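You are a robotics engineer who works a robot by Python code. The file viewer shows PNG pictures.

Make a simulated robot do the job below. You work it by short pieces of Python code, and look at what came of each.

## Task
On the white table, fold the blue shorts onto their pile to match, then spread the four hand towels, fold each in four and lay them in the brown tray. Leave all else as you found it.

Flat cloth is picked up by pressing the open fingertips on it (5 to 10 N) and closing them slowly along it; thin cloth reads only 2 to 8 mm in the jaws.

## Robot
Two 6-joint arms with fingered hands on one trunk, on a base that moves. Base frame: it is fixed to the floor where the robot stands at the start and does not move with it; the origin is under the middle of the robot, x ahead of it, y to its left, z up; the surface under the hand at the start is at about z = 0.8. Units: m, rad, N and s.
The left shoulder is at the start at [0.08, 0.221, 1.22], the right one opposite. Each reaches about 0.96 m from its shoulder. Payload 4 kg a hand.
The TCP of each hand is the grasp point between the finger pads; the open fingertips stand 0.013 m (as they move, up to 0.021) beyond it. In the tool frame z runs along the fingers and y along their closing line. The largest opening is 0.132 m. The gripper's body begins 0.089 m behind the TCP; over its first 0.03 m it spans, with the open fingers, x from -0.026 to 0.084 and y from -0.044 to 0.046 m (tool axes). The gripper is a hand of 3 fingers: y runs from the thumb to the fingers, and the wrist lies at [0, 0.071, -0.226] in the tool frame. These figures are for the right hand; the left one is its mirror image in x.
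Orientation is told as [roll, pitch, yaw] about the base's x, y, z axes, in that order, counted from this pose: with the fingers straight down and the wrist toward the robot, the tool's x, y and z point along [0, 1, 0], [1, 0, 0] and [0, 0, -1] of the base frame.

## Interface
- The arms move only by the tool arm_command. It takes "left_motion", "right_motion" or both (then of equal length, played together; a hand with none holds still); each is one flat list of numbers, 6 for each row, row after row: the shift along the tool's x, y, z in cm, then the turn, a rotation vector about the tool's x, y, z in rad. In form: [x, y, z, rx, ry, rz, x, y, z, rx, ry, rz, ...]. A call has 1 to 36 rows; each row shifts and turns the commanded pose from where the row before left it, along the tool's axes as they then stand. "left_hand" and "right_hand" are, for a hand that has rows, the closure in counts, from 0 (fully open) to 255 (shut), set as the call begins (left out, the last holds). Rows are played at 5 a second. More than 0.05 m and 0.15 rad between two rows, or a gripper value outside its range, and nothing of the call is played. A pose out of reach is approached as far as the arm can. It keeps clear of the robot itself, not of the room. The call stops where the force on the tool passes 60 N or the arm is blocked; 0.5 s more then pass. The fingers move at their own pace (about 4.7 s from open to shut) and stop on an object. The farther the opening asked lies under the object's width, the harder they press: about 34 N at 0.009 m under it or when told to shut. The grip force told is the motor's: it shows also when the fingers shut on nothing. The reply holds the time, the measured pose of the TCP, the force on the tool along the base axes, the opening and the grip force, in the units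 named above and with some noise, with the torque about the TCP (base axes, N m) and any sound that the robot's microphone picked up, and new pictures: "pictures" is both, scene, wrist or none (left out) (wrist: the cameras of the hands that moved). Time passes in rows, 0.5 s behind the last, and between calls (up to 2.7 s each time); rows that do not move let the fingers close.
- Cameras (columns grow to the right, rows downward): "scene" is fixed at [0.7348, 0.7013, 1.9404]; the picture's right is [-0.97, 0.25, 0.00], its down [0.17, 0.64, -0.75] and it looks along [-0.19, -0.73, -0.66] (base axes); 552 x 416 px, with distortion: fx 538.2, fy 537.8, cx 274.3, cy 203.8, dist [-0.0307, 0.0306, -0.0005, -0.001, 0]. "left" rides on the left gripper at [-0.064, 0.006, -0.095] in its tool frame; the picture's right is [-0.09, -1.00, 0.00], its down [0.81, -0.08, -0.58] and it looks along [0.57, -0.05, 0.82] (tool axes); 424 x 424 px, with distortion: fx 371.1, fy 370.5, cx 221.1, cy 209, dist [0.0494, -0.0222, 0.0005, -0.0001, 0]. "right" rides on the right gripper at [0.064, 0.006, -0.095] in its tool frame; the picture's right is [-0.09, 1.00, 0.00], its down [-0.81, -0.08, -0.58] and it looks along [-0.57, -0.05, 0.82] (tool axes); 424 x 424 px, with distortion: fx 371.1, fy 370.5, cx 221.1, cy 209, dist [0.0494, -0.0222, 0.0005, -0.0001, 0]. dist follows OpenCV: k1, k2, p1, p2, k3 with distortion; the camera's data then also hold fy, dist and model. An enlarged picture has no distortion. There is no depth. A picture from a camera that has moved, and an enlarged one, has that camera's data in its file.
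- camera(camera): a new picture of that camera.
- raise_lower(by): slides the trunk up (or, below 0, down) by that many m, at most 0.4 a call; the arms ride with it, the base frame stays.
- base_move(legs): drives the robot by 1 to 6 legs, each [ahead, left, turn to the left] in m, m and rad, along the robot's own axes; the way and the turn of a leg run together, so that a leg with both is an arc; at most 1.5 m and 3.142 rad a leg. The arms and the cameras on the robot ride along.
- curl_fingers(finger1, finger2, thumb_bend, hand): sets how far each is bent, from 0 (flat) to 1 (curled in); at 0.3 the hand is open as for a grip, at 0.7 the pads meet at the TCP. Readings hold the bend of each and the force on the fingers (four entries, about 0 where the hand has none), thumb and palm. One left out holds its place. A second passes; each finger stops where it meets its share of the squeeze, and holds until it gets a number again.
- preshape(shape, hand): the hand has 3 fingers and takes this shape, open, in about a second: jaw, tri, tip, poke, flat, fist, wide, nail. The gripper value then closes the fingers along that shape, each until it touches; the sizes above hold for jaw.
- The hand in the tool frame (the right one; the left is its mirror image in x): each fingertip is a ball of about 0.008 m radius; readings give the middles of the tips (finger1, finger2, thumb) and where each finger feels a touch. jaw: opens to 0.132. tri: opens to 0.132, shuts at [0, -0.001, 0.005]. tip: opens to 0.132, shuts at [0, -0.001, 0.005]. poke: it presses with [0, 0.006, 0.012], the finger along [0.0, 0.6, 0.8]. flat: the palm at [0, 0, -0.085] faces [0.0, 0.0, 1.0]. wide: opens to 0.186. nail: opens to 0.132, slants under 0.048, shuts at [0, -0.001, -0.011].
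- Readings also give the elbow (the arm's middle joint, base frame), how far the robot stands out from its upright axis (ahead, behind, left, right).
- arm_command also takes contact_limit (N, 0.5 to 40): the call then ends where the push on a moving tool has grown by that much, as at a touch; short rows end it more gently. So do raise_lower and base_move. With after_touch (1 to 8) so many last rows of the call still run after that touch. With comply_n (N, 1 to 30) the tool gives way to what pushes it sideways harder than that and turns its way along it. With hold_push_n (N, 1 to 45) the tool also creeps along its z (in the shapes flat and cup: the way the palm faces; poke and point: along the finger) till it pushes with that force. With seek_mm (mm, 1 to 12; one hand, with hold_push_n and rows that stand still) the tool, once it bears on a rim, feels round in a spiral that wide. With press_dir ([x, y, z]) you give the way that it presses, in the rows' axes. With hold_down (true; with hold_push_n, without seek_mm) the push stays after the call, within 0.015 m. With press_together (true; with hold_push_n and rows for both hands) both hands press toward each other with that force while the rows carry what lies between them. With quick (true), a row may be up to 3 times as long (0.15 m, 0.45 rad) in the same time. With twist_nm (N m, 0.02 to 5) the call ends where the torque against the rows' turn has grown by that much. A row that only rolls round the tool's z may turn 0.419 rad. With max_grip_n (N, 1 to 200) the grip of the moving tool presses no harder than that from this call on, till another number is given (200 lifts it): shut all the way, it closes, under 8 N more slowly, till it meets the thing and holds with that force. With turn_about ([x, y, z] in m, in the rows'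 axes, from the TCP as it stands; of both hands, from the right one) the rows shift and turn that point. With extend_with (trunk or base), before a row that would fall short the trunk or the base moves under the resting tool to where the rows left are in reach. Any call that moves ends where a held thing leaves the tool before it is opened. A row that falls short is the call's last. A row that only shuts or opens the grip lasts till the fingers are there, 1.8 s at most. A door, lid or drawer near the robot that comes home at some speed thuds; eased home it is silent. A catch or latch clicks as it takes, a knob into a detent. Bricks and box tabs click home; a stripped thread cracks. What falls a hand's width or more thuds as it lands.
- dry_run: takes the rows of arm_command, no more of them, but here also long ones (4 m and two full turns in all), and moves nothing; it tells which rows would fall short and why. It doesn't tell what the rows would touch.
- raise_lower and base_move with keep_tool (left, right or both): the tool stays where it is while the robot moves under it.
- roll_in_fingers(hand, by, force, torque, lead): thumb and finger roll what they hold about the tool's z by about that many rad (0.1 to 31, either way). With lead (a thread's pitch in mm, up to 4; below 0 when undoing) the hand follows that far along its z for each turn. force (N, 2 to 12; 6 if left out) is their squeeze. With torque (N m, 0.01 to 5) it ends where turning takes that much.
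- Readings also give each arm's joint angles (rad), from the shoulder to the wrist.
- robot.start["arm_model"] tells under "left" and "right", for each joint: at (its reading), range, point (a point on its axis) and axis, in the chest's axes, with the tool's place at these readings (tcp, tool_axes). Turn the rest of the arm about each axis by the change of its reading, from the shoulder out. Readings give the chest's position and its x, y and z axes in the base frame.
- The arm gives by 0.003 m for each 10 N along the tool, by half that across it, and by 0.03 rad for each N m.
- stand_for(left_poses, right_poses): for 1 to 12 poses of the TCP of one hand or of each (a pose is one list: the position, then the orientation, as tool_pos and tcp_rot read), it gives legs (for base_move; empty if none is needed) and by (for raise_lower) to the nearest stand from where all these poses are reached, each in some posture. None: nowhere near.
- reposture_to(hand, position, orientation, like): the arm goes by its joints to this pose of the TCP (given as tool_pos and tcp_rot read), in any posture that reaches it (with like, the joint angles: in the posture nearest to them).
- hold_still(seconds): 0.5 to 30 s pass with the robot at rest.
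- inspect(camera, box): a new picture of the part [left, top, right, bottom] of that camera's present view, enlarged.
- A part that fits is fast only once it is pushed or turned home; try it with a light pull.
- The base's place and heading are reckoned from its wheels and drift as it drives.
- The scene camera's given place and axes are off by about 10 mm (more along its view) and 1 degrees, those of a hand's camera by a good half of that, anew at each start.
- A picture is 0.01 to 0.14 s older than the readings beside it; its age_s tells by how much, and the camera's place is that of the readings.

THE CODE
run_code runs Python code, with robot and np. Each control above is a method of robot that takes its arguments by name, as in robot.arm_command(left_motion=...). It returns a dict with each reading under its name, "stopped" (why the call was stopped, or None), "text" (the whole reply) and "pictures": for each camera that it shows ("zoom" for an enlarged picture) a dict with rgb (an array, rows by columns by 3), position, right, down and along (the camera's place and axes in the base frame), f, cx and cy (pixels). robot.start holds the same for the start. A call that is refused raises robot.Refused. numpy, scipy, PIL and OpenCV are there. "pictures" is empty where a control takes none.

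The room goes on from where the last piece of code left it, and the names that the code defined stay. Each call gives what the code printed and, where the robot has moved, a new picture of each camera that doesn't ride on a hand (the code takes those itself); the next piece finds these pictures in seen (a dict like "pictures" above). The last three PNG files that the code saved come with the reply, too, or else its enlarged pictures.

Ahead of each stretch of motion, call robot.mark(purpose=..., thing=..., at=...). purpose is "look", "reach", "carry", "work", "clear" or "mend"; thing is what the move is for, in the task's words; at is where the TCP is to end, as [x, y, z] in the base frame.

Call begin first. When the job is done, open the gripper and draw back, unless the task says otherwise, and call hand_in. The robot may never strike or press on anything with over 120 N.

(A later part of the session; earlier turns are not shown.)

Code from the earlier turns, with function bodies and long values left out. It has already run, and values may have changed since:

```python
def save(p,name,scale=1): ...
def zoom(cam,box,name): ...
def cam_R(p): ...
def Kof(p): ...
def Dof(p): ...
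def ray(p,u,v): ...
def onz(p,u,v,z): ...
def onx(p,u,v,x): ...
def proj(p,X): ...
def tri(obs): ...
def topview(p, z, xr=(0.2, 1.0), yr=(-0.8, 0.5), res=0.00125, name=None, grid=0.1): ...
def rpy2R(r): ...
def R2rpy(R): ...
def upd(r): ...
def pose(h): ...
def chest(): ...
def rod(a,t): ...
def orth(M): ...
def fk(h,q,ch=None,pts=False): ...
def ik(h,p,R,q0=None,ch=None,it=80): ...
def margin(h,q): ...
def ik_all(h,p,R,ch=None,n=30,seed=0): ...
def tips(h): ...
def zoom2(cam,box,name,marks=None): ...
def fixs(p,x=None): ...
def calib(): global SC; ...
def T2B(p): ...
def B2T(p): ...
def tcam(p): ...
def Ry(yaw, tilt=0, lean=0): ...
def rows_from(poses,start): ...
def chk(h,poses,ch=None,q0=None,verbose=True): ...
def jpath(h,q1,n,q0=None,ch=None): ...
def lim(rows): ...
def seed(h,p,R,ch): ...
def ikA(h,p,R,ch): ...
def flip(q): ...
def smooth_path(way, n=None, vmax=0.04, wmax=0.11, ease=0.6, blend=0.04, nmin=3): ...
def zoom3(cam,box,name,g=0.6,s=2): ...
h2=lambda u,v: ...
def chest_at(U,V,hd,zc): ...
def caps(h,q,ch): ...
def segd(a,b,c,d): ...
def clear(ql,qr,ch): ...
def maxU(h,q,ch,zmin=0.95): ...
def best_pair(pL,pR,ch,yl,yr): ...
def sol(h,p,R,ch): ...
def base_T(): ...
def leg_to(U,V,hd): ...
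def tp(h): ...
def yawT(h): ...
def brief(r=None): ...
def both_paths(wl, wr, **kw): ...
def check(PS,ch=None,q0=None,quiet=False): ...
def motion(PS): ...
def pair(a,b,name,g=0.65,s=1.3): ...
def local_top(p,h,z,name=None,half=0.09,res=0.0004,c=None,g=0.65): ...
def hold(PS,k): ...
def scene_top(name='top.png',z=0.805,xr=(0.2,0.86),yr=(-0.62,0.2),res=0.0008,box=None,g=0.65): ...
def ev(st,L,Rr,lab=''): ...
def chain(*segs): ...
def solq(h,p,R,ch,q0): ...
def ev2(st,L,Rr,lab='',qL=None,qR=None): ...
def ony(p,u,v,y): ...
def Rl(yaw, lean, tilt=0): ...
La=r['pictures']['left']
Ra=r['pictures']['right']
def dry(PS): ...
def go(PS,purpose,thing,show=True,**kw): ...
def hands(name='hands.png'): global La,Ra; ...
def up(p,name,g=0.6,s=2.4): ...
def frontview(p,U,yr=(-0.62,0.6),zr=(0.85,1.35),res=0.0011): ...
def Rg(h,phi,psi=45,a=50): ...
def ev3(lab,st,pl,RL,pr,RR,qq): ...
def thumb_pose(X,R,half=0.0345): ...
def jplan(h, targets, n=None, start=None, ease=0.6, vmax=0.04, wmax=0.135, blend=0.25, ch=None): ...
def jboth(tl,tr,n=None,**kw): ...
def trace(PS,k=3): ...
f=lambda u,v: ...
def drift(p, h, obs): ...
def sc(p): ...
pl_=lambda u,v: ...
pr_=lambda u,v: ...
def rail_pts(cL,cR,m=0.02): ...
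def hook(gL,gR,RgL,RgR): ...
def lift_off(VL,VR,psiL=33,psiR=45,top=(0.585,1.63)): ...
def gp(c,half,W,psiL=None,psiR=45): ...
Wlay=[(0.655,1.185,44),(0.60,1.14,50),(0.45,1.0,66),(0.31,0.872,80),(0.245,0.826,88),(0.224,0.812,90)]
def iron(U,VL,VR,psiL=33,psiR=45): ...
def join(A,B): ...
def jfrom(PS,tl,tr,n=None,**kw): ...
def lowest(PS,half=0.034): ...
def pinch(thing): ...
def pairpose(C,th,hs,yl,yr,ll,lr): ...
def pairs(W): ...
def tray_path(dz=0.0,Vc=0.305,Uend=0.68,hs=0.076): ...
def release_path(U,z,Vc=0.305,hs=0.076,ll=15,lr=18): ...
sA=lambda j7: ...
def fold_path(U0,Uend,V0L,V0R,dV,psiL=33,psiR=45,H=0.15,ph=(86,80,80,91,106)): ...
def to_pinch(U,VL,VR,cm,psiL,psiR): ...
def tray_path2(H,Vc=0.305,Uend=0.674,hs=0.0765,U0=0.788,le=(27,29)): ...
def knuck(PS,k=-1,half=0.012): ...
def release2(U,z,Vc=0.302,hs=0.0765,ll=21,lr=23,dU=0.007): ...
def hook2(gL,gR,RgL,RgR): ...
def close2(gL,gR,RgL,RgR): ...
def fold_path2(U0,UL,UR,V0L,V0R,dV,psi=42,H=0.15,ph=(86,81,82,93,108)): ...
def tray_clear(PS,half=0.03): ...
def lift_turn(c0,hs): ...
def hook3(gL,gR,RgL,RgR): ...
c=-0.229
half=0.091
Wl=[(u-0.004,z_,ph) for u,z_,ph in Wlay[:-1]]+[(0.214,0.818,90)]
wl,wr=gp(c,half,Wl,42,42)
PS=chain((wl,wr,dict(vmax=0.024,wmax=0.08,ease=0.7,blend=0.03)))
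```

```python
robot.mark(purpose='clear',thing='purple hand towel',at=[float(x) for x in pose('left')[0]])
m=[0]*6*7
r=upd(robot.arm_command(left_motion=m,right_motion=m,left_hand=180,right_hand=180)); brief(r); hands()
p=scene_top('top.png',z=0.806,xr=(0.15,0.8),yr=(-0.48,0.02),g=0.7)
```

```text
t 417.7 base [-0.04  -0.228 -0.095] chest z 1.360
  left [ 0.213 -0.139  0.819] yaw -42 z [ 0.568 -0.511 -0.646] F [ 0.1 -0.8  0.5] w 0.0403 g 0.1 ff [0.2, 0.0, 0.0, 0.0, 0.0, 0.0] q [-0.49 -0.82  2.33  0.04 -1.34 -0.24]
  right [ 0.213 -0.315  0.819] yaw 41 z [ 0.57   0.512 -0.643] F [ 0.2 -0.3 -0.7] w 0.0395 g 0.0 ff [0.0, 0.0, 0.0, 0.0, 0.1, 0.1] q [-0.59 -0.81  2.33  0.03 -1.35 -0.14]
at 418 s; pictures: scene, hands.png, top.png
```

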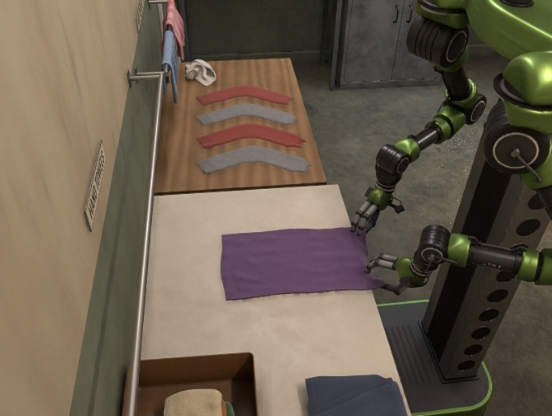

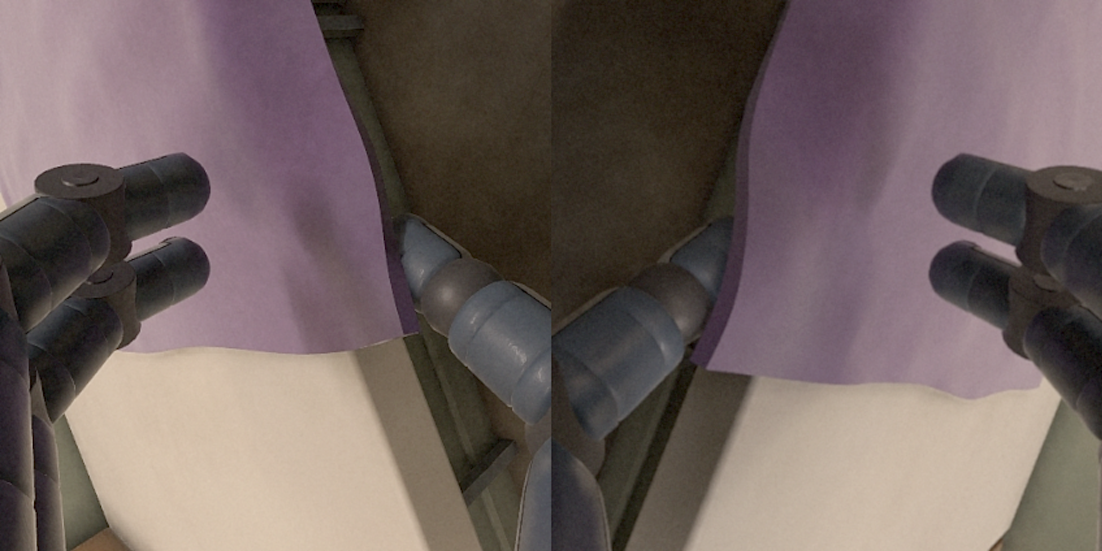

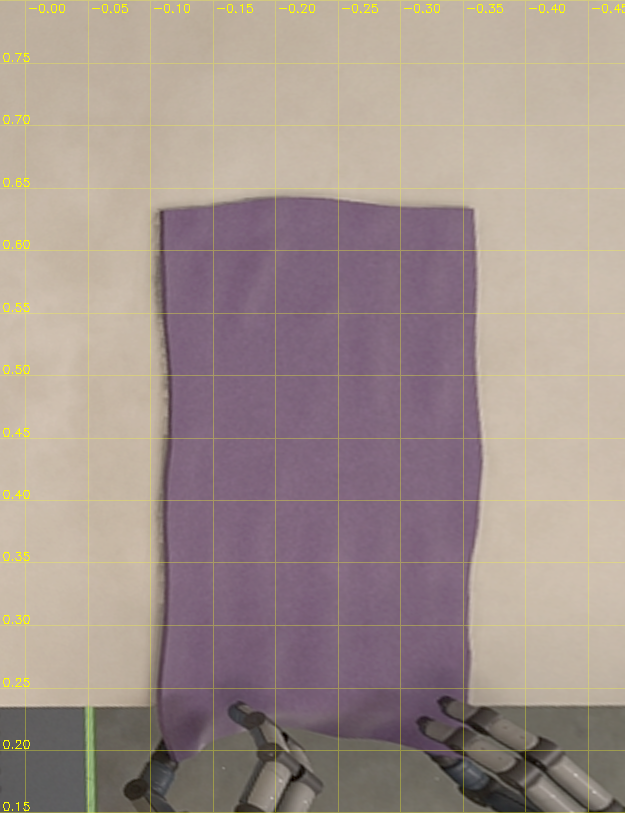

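```python
VL,VR=-0.134,-0.325
PS=chain(([([0.214,VL,0.819],Rg('left',90,42))],[([0.213,VR,0.819],Rg('right',90,42))],dict(n=8,ease=0.0)))
go(PS,'reach','purple hand towel',left_hand=255,right_hand=255)
PS=fold_path2(0.214,0.576,0.576,VL,VR,-0.002)
q=check(PS); print(dry(PS))
```

```text
t 420.0 base [-0.04  -0.228 -0.095] chest z 1.360
  left [ 0.214 -0.135  0.82 ] yaw -42 z [ 0.575 -0.512 -0.639] F [ 0.1 -0.7 -0.1] w 0.0000 g 33.7 ff [0.1, 0.0, 0.0, 0.1, 0.0, 0.0] q [-0.45 -0.83  2.34  0.04 -1.33 -0.28]
  right [ 0.213 -0.325  0.819] yaw 42 z [ 0.567  0.516 -0.643] F [ 0.4  0.2 -0.5] w 0.0000 g 23.6 ff [0.0, 0.0, 0.0, 0.0, 0.0, 0.0] q [-0.49 -0.82  2.33  0.05 -1.34 -0.25]
left n 25 err 0.0002 margin 0.03 dq 0.10 maxU 0.601 elbow 0.98 [-0.077  0.366  1.407  0.14  -1.947 -0.598]
right n 25 err 0.0002 margin 0.04 dq 0.10 maxU 0.601 elbow 0.98 [-0.08   0.367  1.405  0.141 -1.946 -0.594]
clearance min 0.130 at 0, end 0.132
True
at 420 s; pictures: scene, hands.png
```

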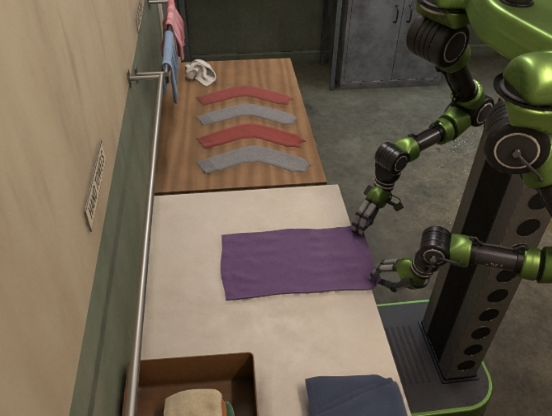

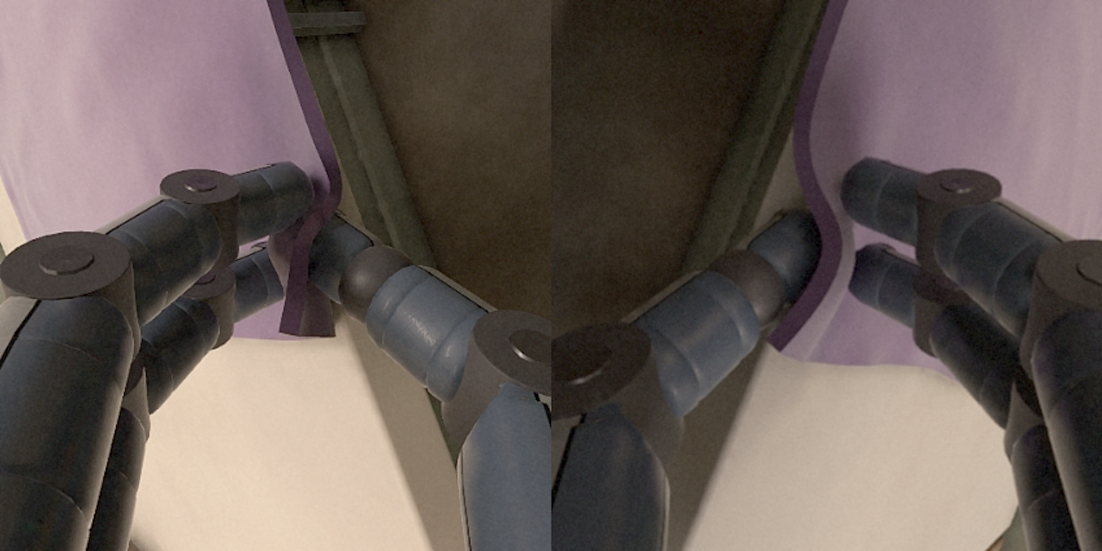

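```python
go(PS,'work','purple hand towel')
p=scene_top('top.png',z=0.808,xr=(0.3,0.8),yr=(-0.48,0.02),g=0.7)
```

```text
t 425.8 base [-0.04  -0.228 -0.095] chest z 1.360
  left [ 0.578 -0.136  0.836] yaw -32 z [ 0.341 -0.512 -0.788] F [-0.1 -2.2  0.9] w 0.0000 g 34.2 ff [0.0, 0.1, 0.0, 0.0, 0.0, 0.1] q [-0.08  0.35  1.43  0.14 -1.95 -0.6 ]
  right [ 0.577 -0.327  0.839] yaw 32 z [ 0.346  0.51  -0.787] F [-0.4  2.  -0.3] w 0.0000 g 34.3 ff [0.0, 0.0, 0.0, 0.0, 0.0, 0.0] q [-0.08  0.35  1.44  0.14 -1.96 -0.59]
at 426 s; pictures: scene, hands.png, top.png
```

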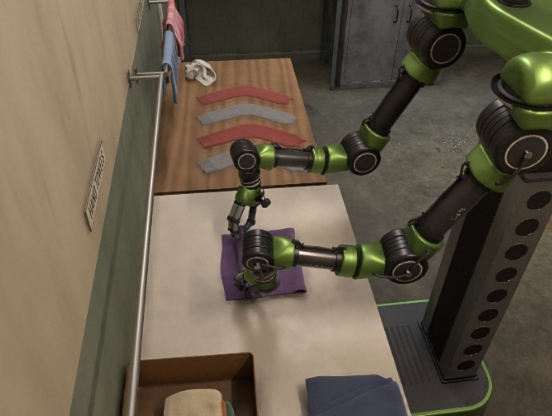

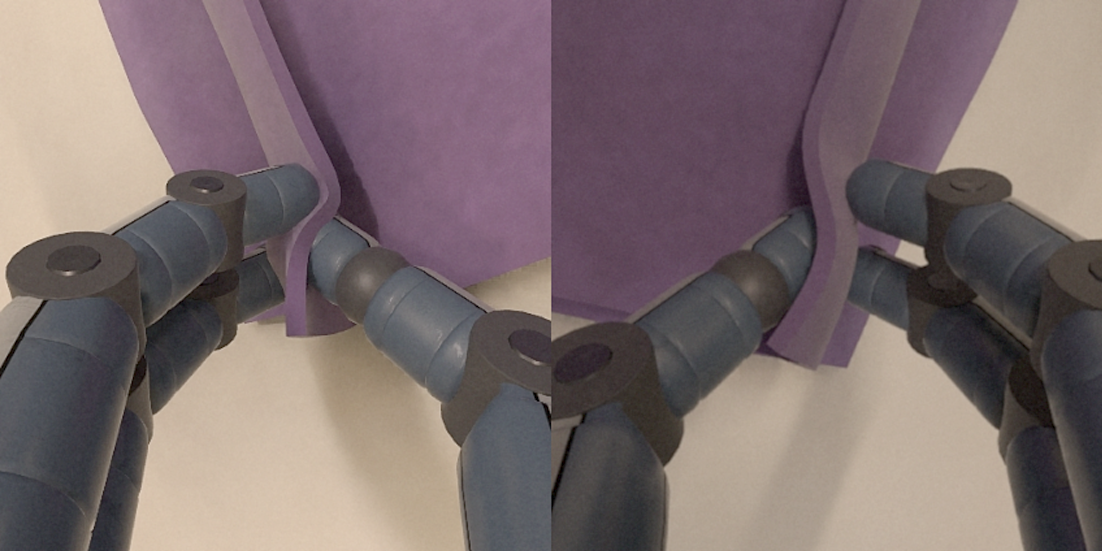

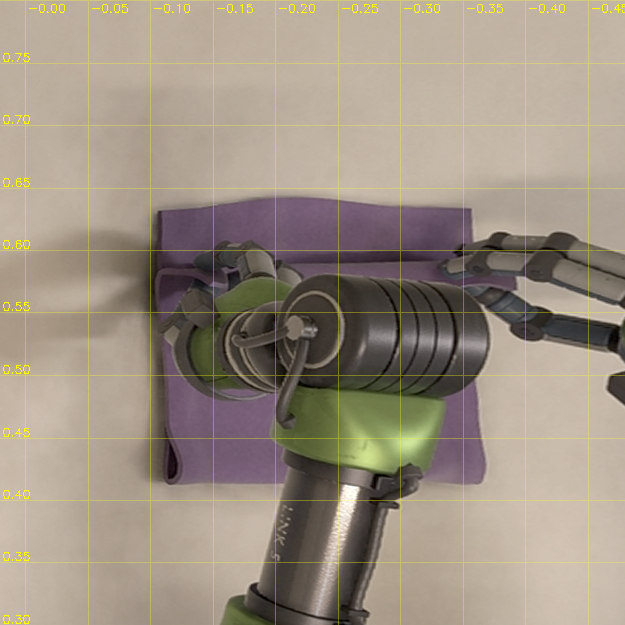

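```python
cm=-0.237
def to_pinch(U,VL,VR,cm,psiL,psiR,dU=0):
    return jfrom(iron(U,VL,VR,psiL,psiR),[([0.65+dU,cm+0.085,0.895],Rl(30,40)),([0.606+dU,cm,0.865],Ry(95))],[([0.53+dU,cm-0.10,0.90],Rl(-22,48)),([0.449+dU,cm,0.865],Ry(-92))],n=22,ease=0.3)
PS=to_pinch(0.577,VL-0.002,VR-0.002,cm,42,42,dU=-0.004)
q=check(PS)
go(PS,'reach','purple hand towel',left_hand=158,right_hand=158)
p=scene_top('top.png',z=0.810,xr=(0.3,0.8),yr=(-0.48,0.02),g=0.7)
```

```text
left n 32 err 0.0002 margin 0.08 dq 0.15 maxU 0.690 elbow 1.03 [-0.272  0.569  1.189  0.648 -1.491  1.966]
right n 32 err 0.0001 margin 0.08 dq 0.15 maxU 0.629 elbow 0.99 [-0.347  0.16   1.8    0.642 -1.64   2.105]
clearance min 0.022 at 28, end 0.026
t 433.7 base [-0.04  -0.228 -0.095] chest z 1.360
  left [ 0.601 -0.236  0.865] yaw 95 z [-0.004 -0.002 -1.   ] F [1.4 3.8 1.8] w 0.0509 g 0.1 ff [0.1, 0.1, 0.0, 0.0, 0.1, 0.0] q [-0.27  0.56  1.21  0.65 -1.5   1.97]
  right [ 0.444 -0.238  0.866] yaw -92 z [-0.002  0.    -1.   ] F [-0.1 -0.4 -0.7] w 0.0505 g 0.0 ff [0.0, 0.0, 0.0, 0.1, 0.0, 0.0] q [-0.35  0.15  1.82  0.64 -1.65  2.11]
at 434 s; pictures: scene, hands.png, top.png
```

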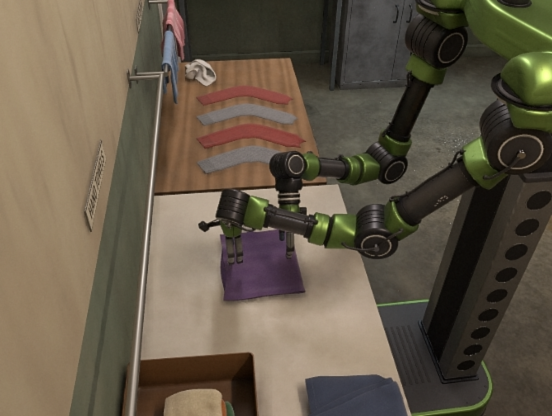

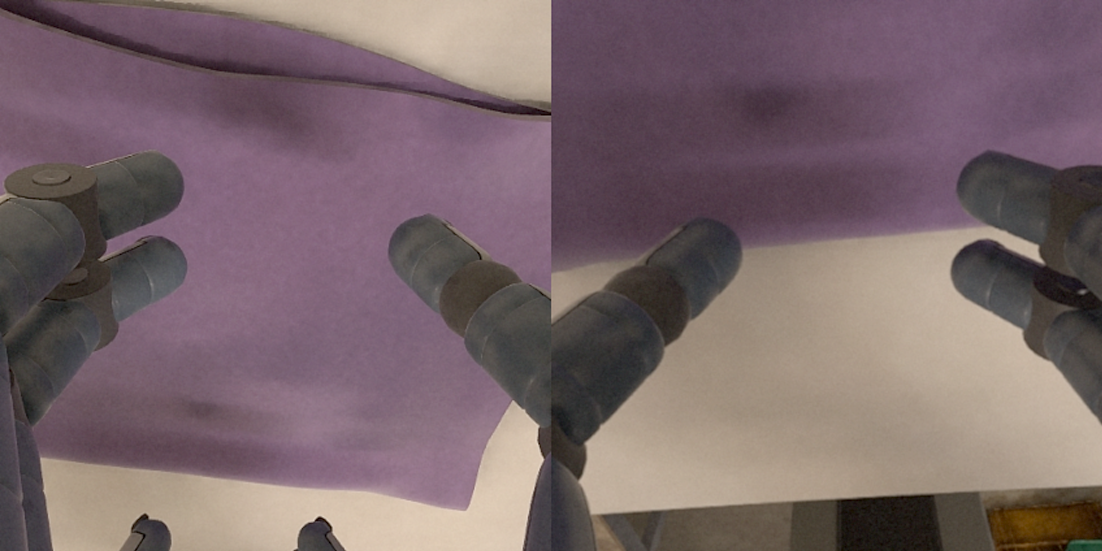

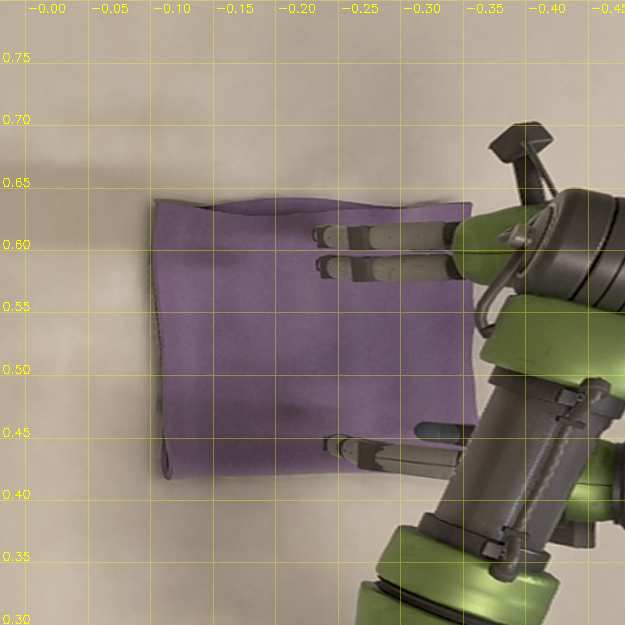

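```python
PL=tcam(La); PR=tcam(Ra)
for nm,uv in [('top edge mid',(275,77)),('top edge',(400,92)),('lower edge',(275,26)),('crease R corner',(467,509)),('right side',(512,402))]:
    print(nm,onz(PL,*pl_(*uv),0.811))
print('crease',onz(PR,*pr_(850,238),0.81))
dv=onz(PL,*pl_(512,402),0.811)[1]+0.357; print('dv',dv)
dv=float(np.clip(dv,-0.004,0.004))
PS=chain(([([0.602,-0.236+dv,0.8165],Ry(92.5))],[([0.442,-0.242+dv,0.814],Ry(-87.5))],dict(n=8,ease=0.8)))
q=check(PS)
go(PS,'reach','purple hand towel')
```

```text
top edge mid [ 0.629 -0.226  0.811]
top edge [ 0.632 -0.264  0.811]
lower edge [ 0.643 -0.224  0.811]
crease R corner [ 0.418 -0.372  0.811]
right side [ 0.508 -0.357  0.811]
crease [ 0.416 -0.238  0.81 ]
dv 5.421340473121816e-05
left n 8 err 0.0002 margin 0.51 dq 0.03 maxU 0.689 elbow 1.06 [-0.268  0.577  1.033  0.669 -1.403  1.838]
right n 8 err 0.0001 margin 0.36 dq 0.03 maxU 0.532 elbow 0.99 [-0.334  0.135  1.68   0.664 -1.578  1.948]
clearance min 0.027 at 0, end 0.030
t 436.0 base [-0.04  -0.228 -0.095] chest z 1.360
  left [ 0.602 -0.237  0.819] yaw 93 z [ 0.  0. -1.] F [-0.   4.8  8.1] w 0.0505 g 0.0 ff [0.0, 0.0, 0.0, 0.1, 0.0, 0.0] q [-0.27  0.57  1.06  0.67 -1.41  1.85]
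  right [ 0.443 -0.242  0.817] yaw -88 z [ 0.003 -0.002 -1.   ] F [ 0.5 -0.5  8. ] w 0.0505 g 0.0 ff [0.0, 0.1, 0.0, 0.0, 0.0, 0.0] q [-0.34  0.13  1.7   0.66 -1.58  1.96]
at 436 s; pictures: scene, hands.png
```

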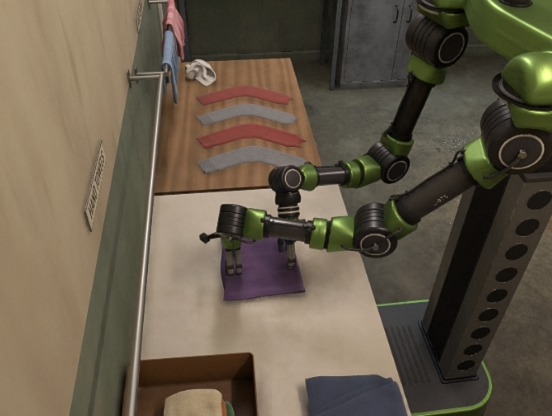

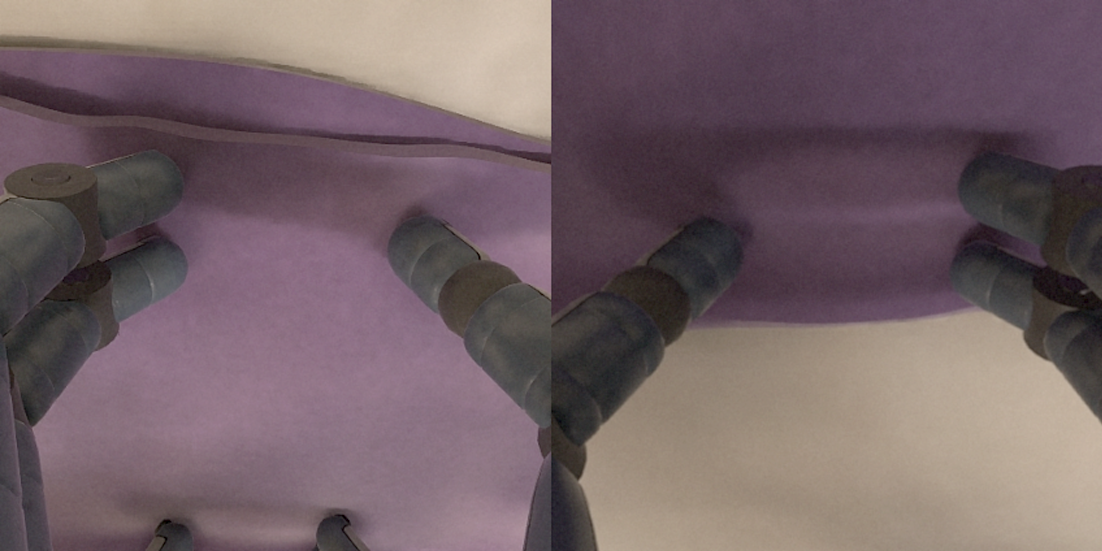

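```python
pinch('purple hand towel')
c0=(B2T(pose('left')[0])+B2T(pose('right')[0]))/2; hs=np.linalg.norm(pose('left')[0]-pose('right')[0])/2; print(c0,hs)
```

```text
t 441.1 base [-0.04  -0.228 -0.095] chest z 1.360
  left [ 0.602 -0.237  0.82 ] yaw 92 z [ 0.  0. -1.] F [-0.3  5.2  7.2] w 0.0046 g 34.0 ff [0.0, 0.0, 0.0, 0.0, 0.0, 0.0] q [-0.27  0.57  1.06  0.67 -1.42  1.85]
  right [ 0.444 -0.242  0.817] yaw -88 z [ 0.007 -0.002 -1.   ] F [ 1.9 -1.5  7.1] w 0.0065 g 33.9 ff [0.0, 0.0, 0.0, 0.0, 0.1, 0.1] q [-0.34  0.13  1.7   0.66 -1.58  1.96]
[ 0.523 -0.239  0.818] 0.0790068667901721
at 441 s; pictures: scene, hands.png
```

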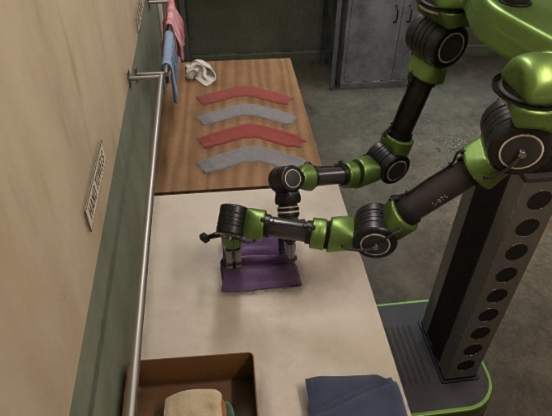

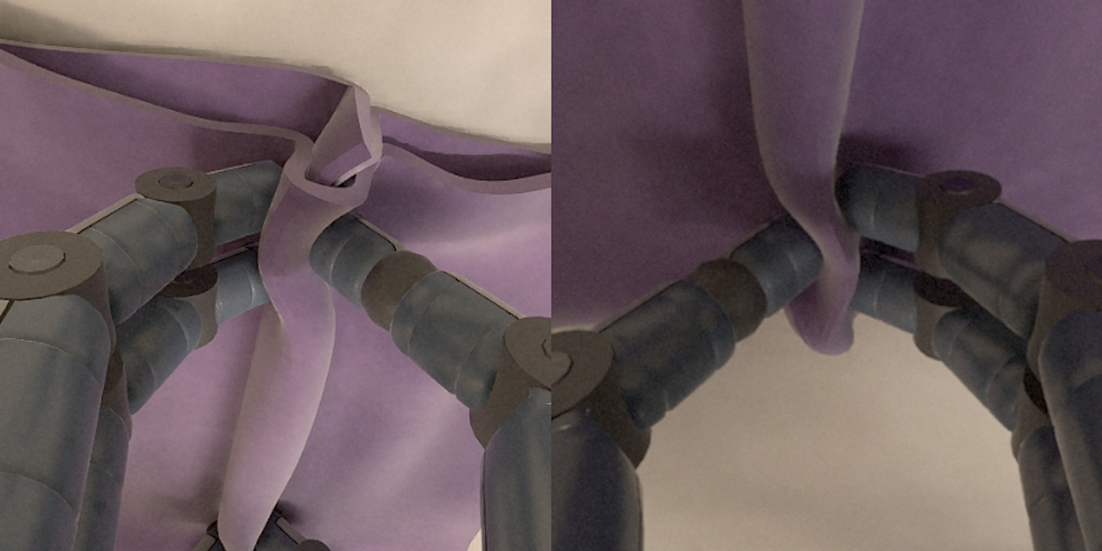

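```python
PS=lift_turn(c0,hs); q=check(PS)
go(PS,'work','purple hand towel')
zs=tcam(zoom3('scene',[175,185,275,295],'z.png',g=0.7))
```

```text
left n 29 err 0.0002 margin 0.13 dq 0.06 maxU 0.688 elbow 1.00 [-0.201  0.222  1.987  0.065 -0.982  2.874]
right n 29 err 0.0002 margin 0.04 dq 0.08 maxU 0.619 elbow 0.99 [-0.385  0.316  1.942  0.019 -1.94   0.537]
clearance min 0.026 at 7, end 0.034
t 447.5 base [-0.04  -0.228 -0.095] chest z 1.360
  left [ 0.623 -0.121  1.017] yaw 155 z [ 0.529  0.002 -0.848] F [1.1 1.3 1.8] w 0.0042 g 34.2 ff [0.0, 0.0, 0.1, 0.0, 0.0, 0.0] q [-0.2   0.21  2.    0.06 -0.98  2.88]
  right [ 0.596 -0.27   1.016] yaw -21 z [ 0.828  0.001 -0.561] F [ 0.7  2.5 -1.5] w 0.0065 g 33.8 ff [0.1, 0.0, 0.1, 0.0, 0.1, 0.1] q [-0.39  0.31  1.95  0.02 -1.94  0.54]
at 448 s; pictures: scene, hands.png, z.png
```

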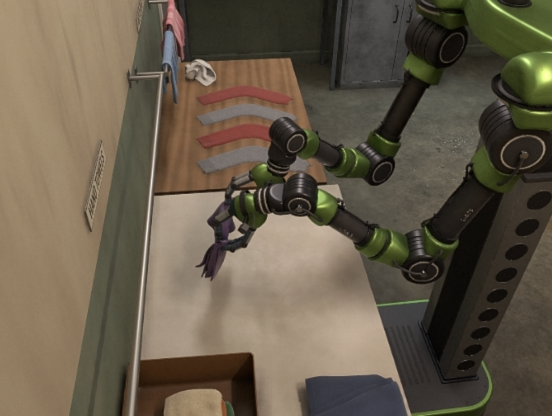

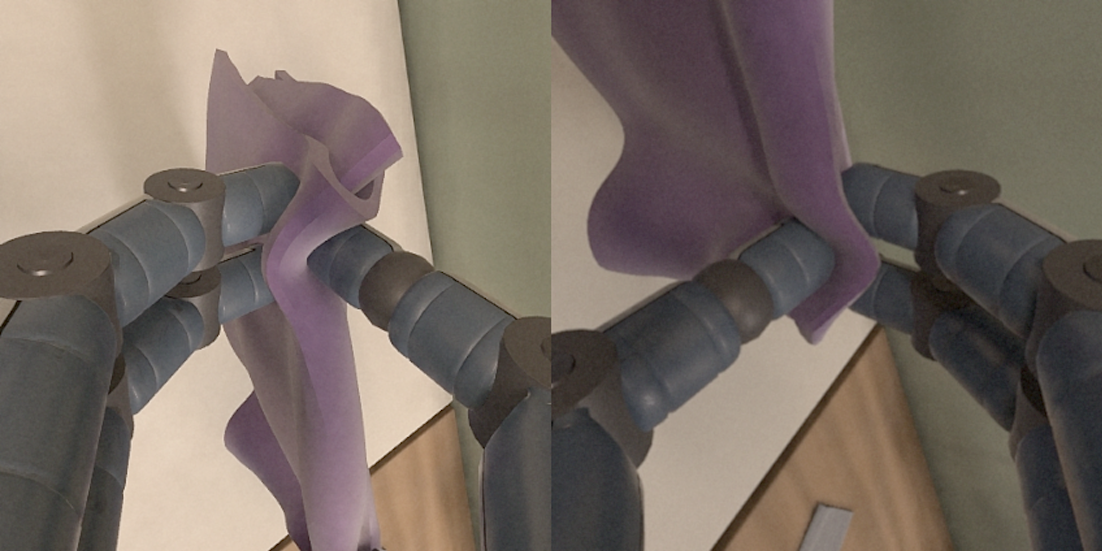

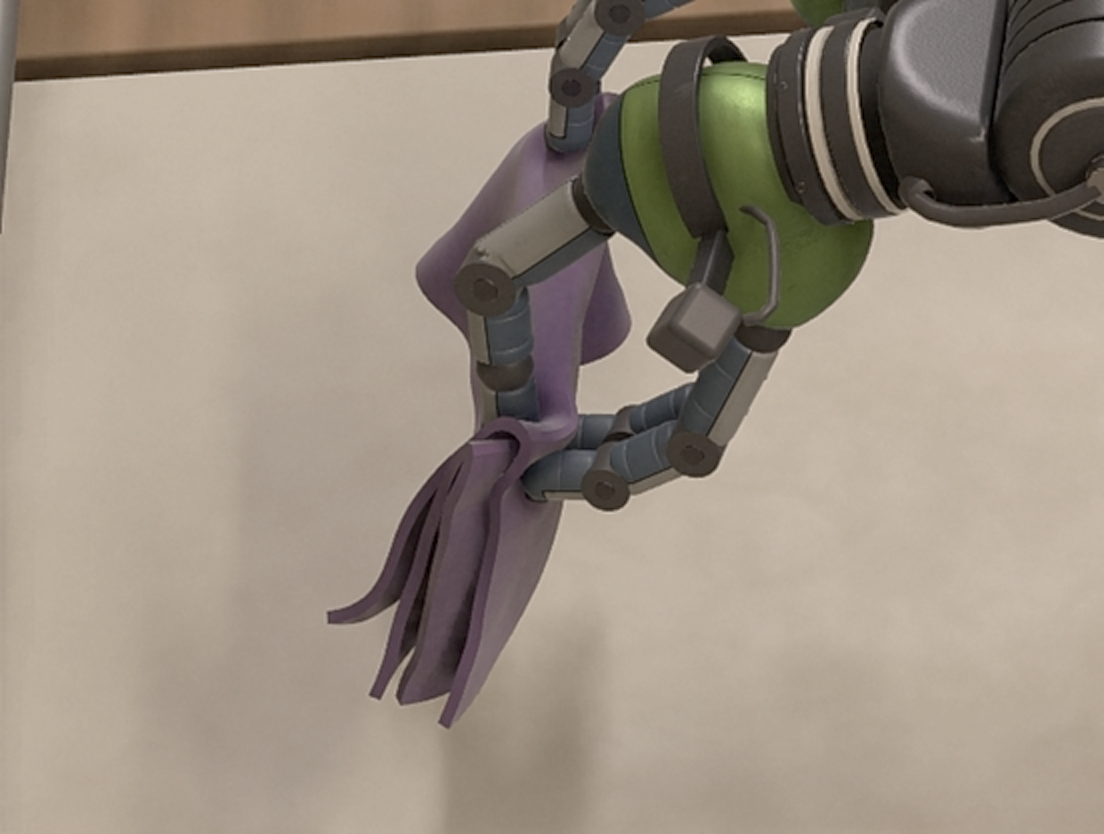

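```python
leg=leg_to(-0.024,0.138,9.8); print(leg)
robot.mark(purpose='carry',thing='purple hand towel',at=[float(x) for x in T2B([0.61,0.372,1.017])])
r=upd(robot.base_move(legs=[leg])); brief(r); hands()
z2=zoom3('left',[70,0,310,160],'z2.png',g=0.7)
```

```text
[0.04686525447562307, 0.3638138502382009, 0.172707963267949]
t 450.3 base [-0.022  0.134  9.53 ] chest z 1.360
  left [0.615 0.351 1.018] yaw 164 z [ 0.522  0.09  -0.848] F [1.2 1.5 2.1] w 0.0042 g 33.7 ff [0.1, 0.0, 0.1, 0.1, 0.1, 0.1] q [-0.2   0.21  2.    0.06 -0.98  2.88]
  right [0.614 0.2   1.016] yaw -11 z [ 0.817  0.136 -0.561] F [ 0.6  2.7 -0.8] w 0.0065 g 34.2 ff [0.0, 0.0, 0.1, 0.0, 0.0, 0.1] q [-0.39  0.31  1.95  0.01 -1.94  0.54]
at 451 s; pictures: scene, hands.png, z2.png
```

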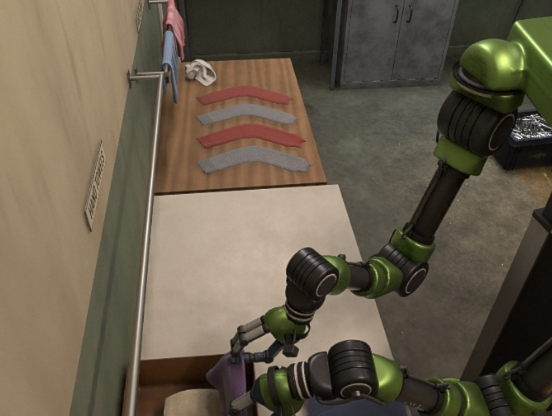

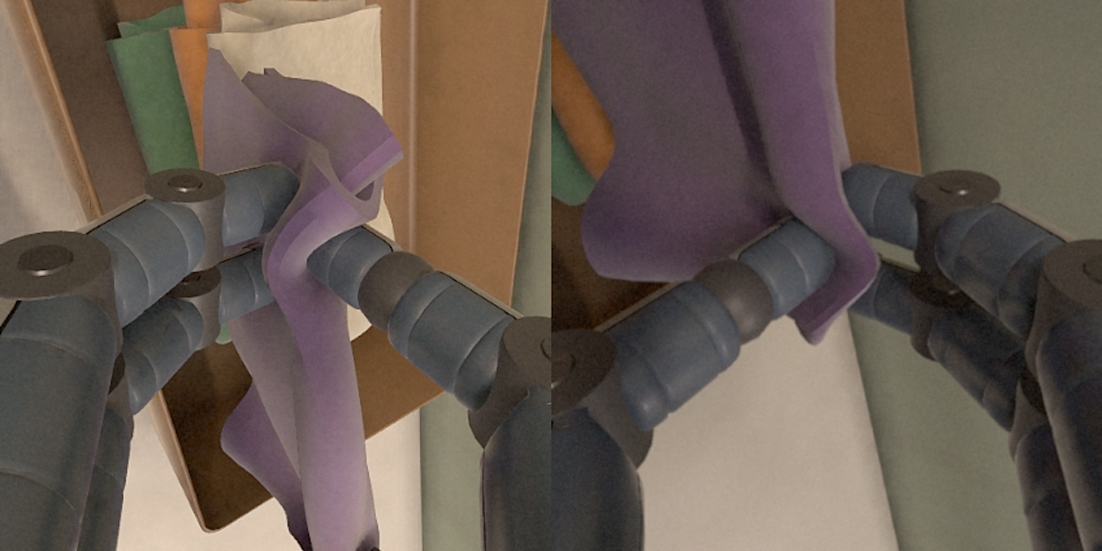

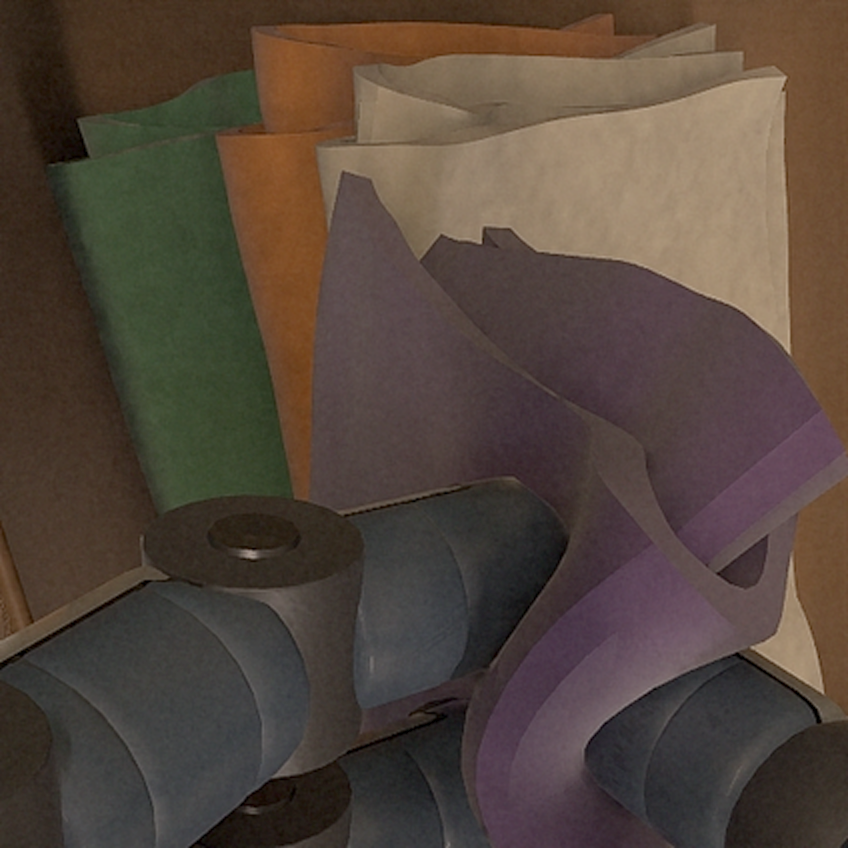

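```python
PL=tcam(La); PR=tcam(Ra)
for nm,uv,z_ in [('green near-left',(108,41),0.822),('green near',(147,170),0.822),('orange near-left',(171,30),0.840),('beige near-left',(208,35),0.856),('beige far-left',(380,8),0.850),('beige far',(386,215),0.848),('rim near',(18,15),0.904),('rim near',(95,205),0.904),('rim near',(205,525),0.904),('far wall foot',(413,100),0.806),('right rim',(400,422),0.904)]:
    print(nm,onz(PL,*pl_(*uv),z_))
PS=tray_path2(0.857,Vc=0.298,Uend=0.674,hs=hs-0.0025,U0=0.788,le=(31,34)); q=check(PS); knuck(PS); print(dry(PS))
```

```text
green near-left [0.633 0.399 0.822]
green near [0.632 0.33  0.822]
orange near-left [0.661 0.399 0.84 ]
beige near-left [0.674 0.394 0.856]
beige far-left [0.788 0.39  0.85 ]
beige far [0.787 0.255 0.848]
rim near [0.59  0.413 0.904]
rim near [0.591 0.345 0.904]
rim near [0.587 0.134 0.904]
far wall foot [0.854 0.319 0.806]
right rim [0.743 0.116 0.904]
left n 27 err 0.0002 margin 0.13 dq 0.08 maxU 0.817 elbow 1.00 [-0.113  0.265  1.527  0.334 -0.594  2.683]
right n 27 err 0.0002 margin 0.07 dq 0.13 maxU 0.814 elbow 1.02 [-0.35   0.611  1.189  0.083 -1.874  0.579]
clearance min 0.022 at 26, end 0.022
left [(np.float64(0.685), np.float64(0.96)), (np.float64(0.606), np.float64(0.912)), (np.float64(0.667), np.float64(0.988)), (np.float64(0.59), np.float64(0.942)), (np.float64(0.651), np.float64(1.015)), (np.float64(0.574), np.float64(0.969))]
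right [(np.float64(0.604), np.float64(0.908)), (np.float64(0.682), np.float64(0.961)), (np.float64(0.586), np.float64(0.937)), (np.float64(0.662), np.float64(0.988)), (np.float64(0.569), np.float64(0.963)), (np.float64(0.645), np.float64(1.014))]
True
at 452 s; pictures: scene
```

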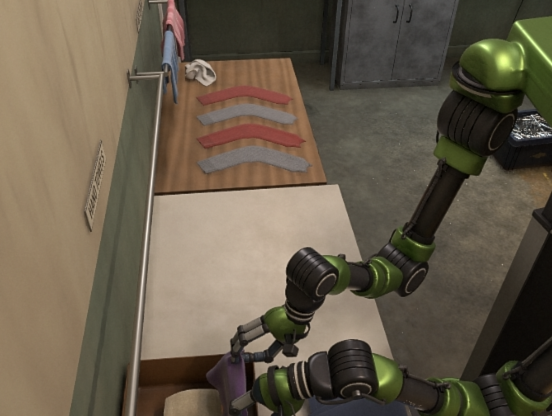

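```python
PS=tray_path2(0.857,Vc=0.292,Uend=0.678,hs=hs-0.0025,U0=0.789,le=(31,33)); q=check(PS); knuck(PS)
go(PS,'carry','purple hand towel')
zs=tcam(zoom3('scene',[135,345,275,416],'z.png',g=0.55))
```

```text
left n 27 err 0.0002 margin 0.13 dq 0.08 maxU 0.818 elbow 1.00 [-0.125  0.276  1.513  0.315 -0.586  2.702]
right n 27 err 0.0002 margin 0.07 dq 0.13 maxU 0.816 elbow 1.02 [-0.334  0.624  1.169  0.091 -1.884  0.566]
clearance min 0.022 at 26, end 0.022
left [(np.float64(0.689), np.float64(0.96)), (np.float64(0.61), np.float64(0.912)), (np.float64(0.671), np.float64(0.988)), (np.float64(0.594), np.float64(0.942)), (np.float64(0.655), np.float64(1.015)), (np.float64(0.578), np.float64(0.969))]
right [(np.float64(0.609), np.float64(0.91)), (np.float64(0.687), np.float64(0.961)), (np.float64(0.591), np.float64(0.939)), (np.float64(0.668), np.float64(0.989)), (np.float64(0.574), np.float64(0.965)), (np.float64(0.651), np.float64(1.015))]
t 457.5 base [-0.022  0.134  9.53 ] chest z 1.360
  left [0.678 0.37  0.89 ] yaw 166 z [ 0.52  -0.001 -0.854] F [1.6 0.8 3.3] w 0.0042 g 34.4 ff [0.1, 0.0, 0.0, 0.0, 0.0, 0.0] q [-0.13  0.27  1.53  0.31 -0.59  2.71]
  right [0.679 0.219 0.89 ] yaw -4 z [ 0.554  0.001 -0.833] F [1.4 3.3 0.9] w 0.0065 g 33.7 ff [0.0, 0.1, 0.1, 0.0, 0.0, 0.0] q [-0.34  0.61  1.2   0.09 -1.89  0.57]
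at 458 s; pictures: scene, hands.png, z.png
```

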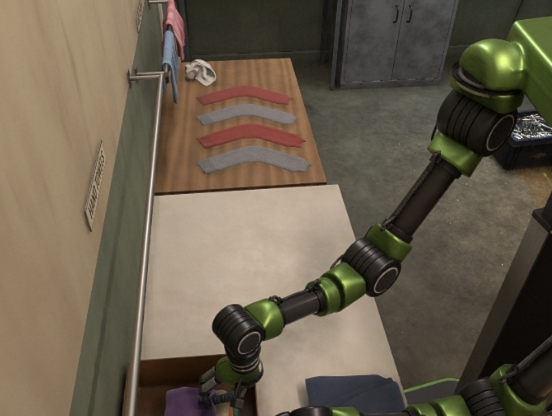

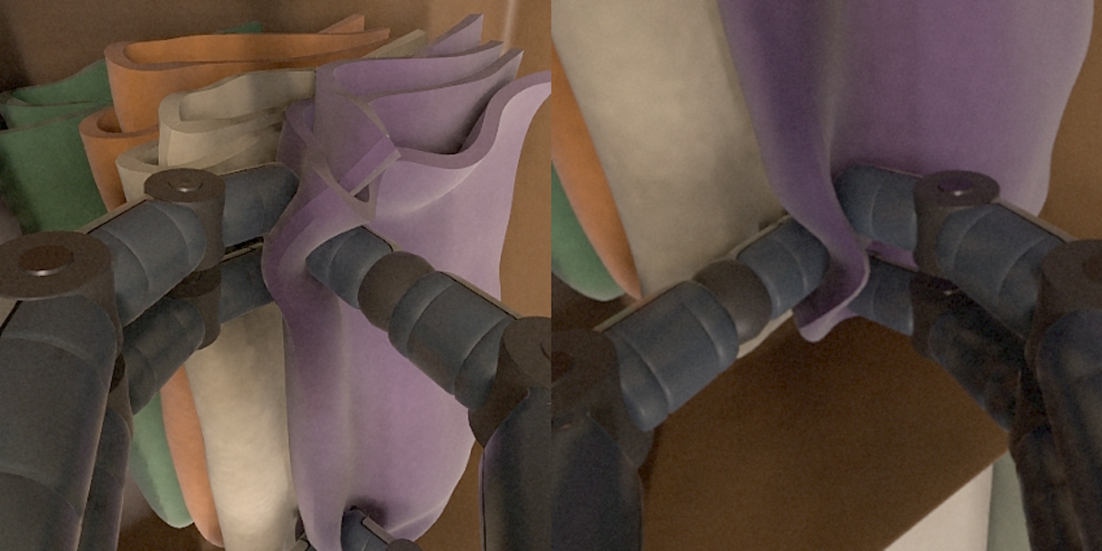

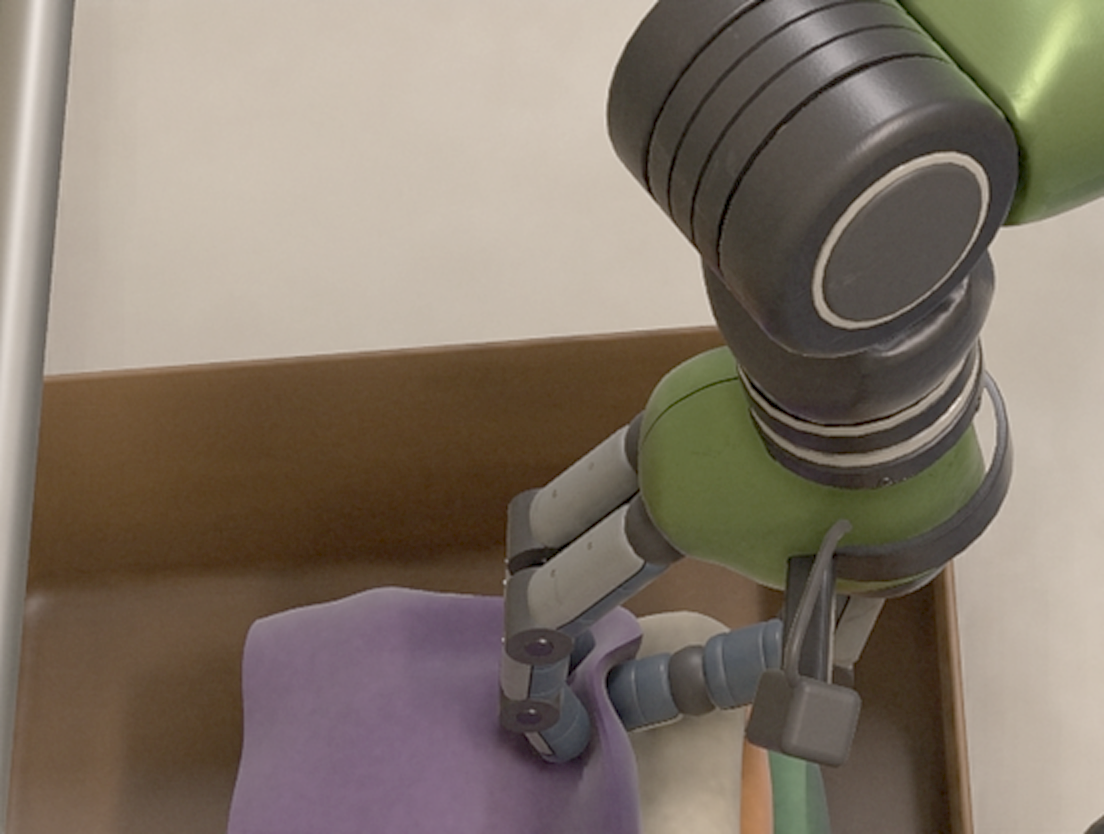

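```python
PS=release2(0.678,0.889,Vc=0.292,hs=hs-0.0025,ll=31,lr=33,dU=-0.002); q=check(PS)
for k in (3,5,7): knuck({'right':PS['right']},k,0.012)
go(PS,'clear','purple hand towel',left_hand=195,right_hand=195)
zs=tcam(zoom3('scene',[135,345,275,416],'z.png',g=0.55))
z2=zoom3('left',[50,0,350,330],'z2.png',g=0.7)
```

```text
left n 14 err 0.0001 margin 0.26 dq 0.11 maxU 0.702 elbow 1.01 [-0.078  0.4    1.776  0.441 -1.166  2.494]
right n 14 err 0.0002 margin 0.03 dq 0.08 maxU 0.699 elbow 1.04 [-0.403  0.433  1.751 -0.205 -1.982  0.408]
clearance min 0.021 at 0, end 0.058
right [(np.float64(0.607), np.float64(0.914)), (np.float64(0.685), np.float64(0.965)), (np.float64(0.589), np.float64(0.943)), (np.float64(0.666), np.float64(0.993)), (np.float64(0.572), np.float64(0.969)), (np.float64(0.649), np.float64(1.019))]
right [(np.float64(0.605), np.float64(0.923)), (np.float64(0.679), np.float64(0.98)), (np.float64(0.585), np.float64(0.951)), (np.float64(0.658), np.float64(1.007)), (np.float64(0.566), np.float64(0.976)), (np.float64(0.639), np.float64(1.031))]
right [(np.float64(0.601), np.float64(0.942)), (np.float64(0.668), np.float64(1.008)), (np.float64(0.578), np.float64(0.967)), (np.float64(0.644), np.float64(1.032)), (np.float64(0.556), np.float64(0.989)), (np.float64(0.622), np.float64(1.054))]
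t 462.3 base [-0.022  0.134  9.53 ] chest z 1.360
  left [0.655 0.373 1.014] yaw 148 z [ 0.417 -0.004 -0.909] F [0.9 4.8 2.2] w 0.0319 g 0.1 ff [0.0, 0.0, 0.0, 0.0, 0.0, 0.1] q [-0.08  0.4   1.78  0.44 -1.18  2.5 ]
  right [0.656 0.189 1.013] yaw 9 z [ 0.814 -0.002 -0.582] F [ 0.8 -0.8 -1.2] w 0.0308 g 0.1 ff [0.0, 0.0, 0.1, 0.1, 0.0, 0.0] q [-0.4   0.44  1.76 -0.21 -2.    0.4 ]
at 462 s; pictures: scene, hands.png, z.png, z2.png
```

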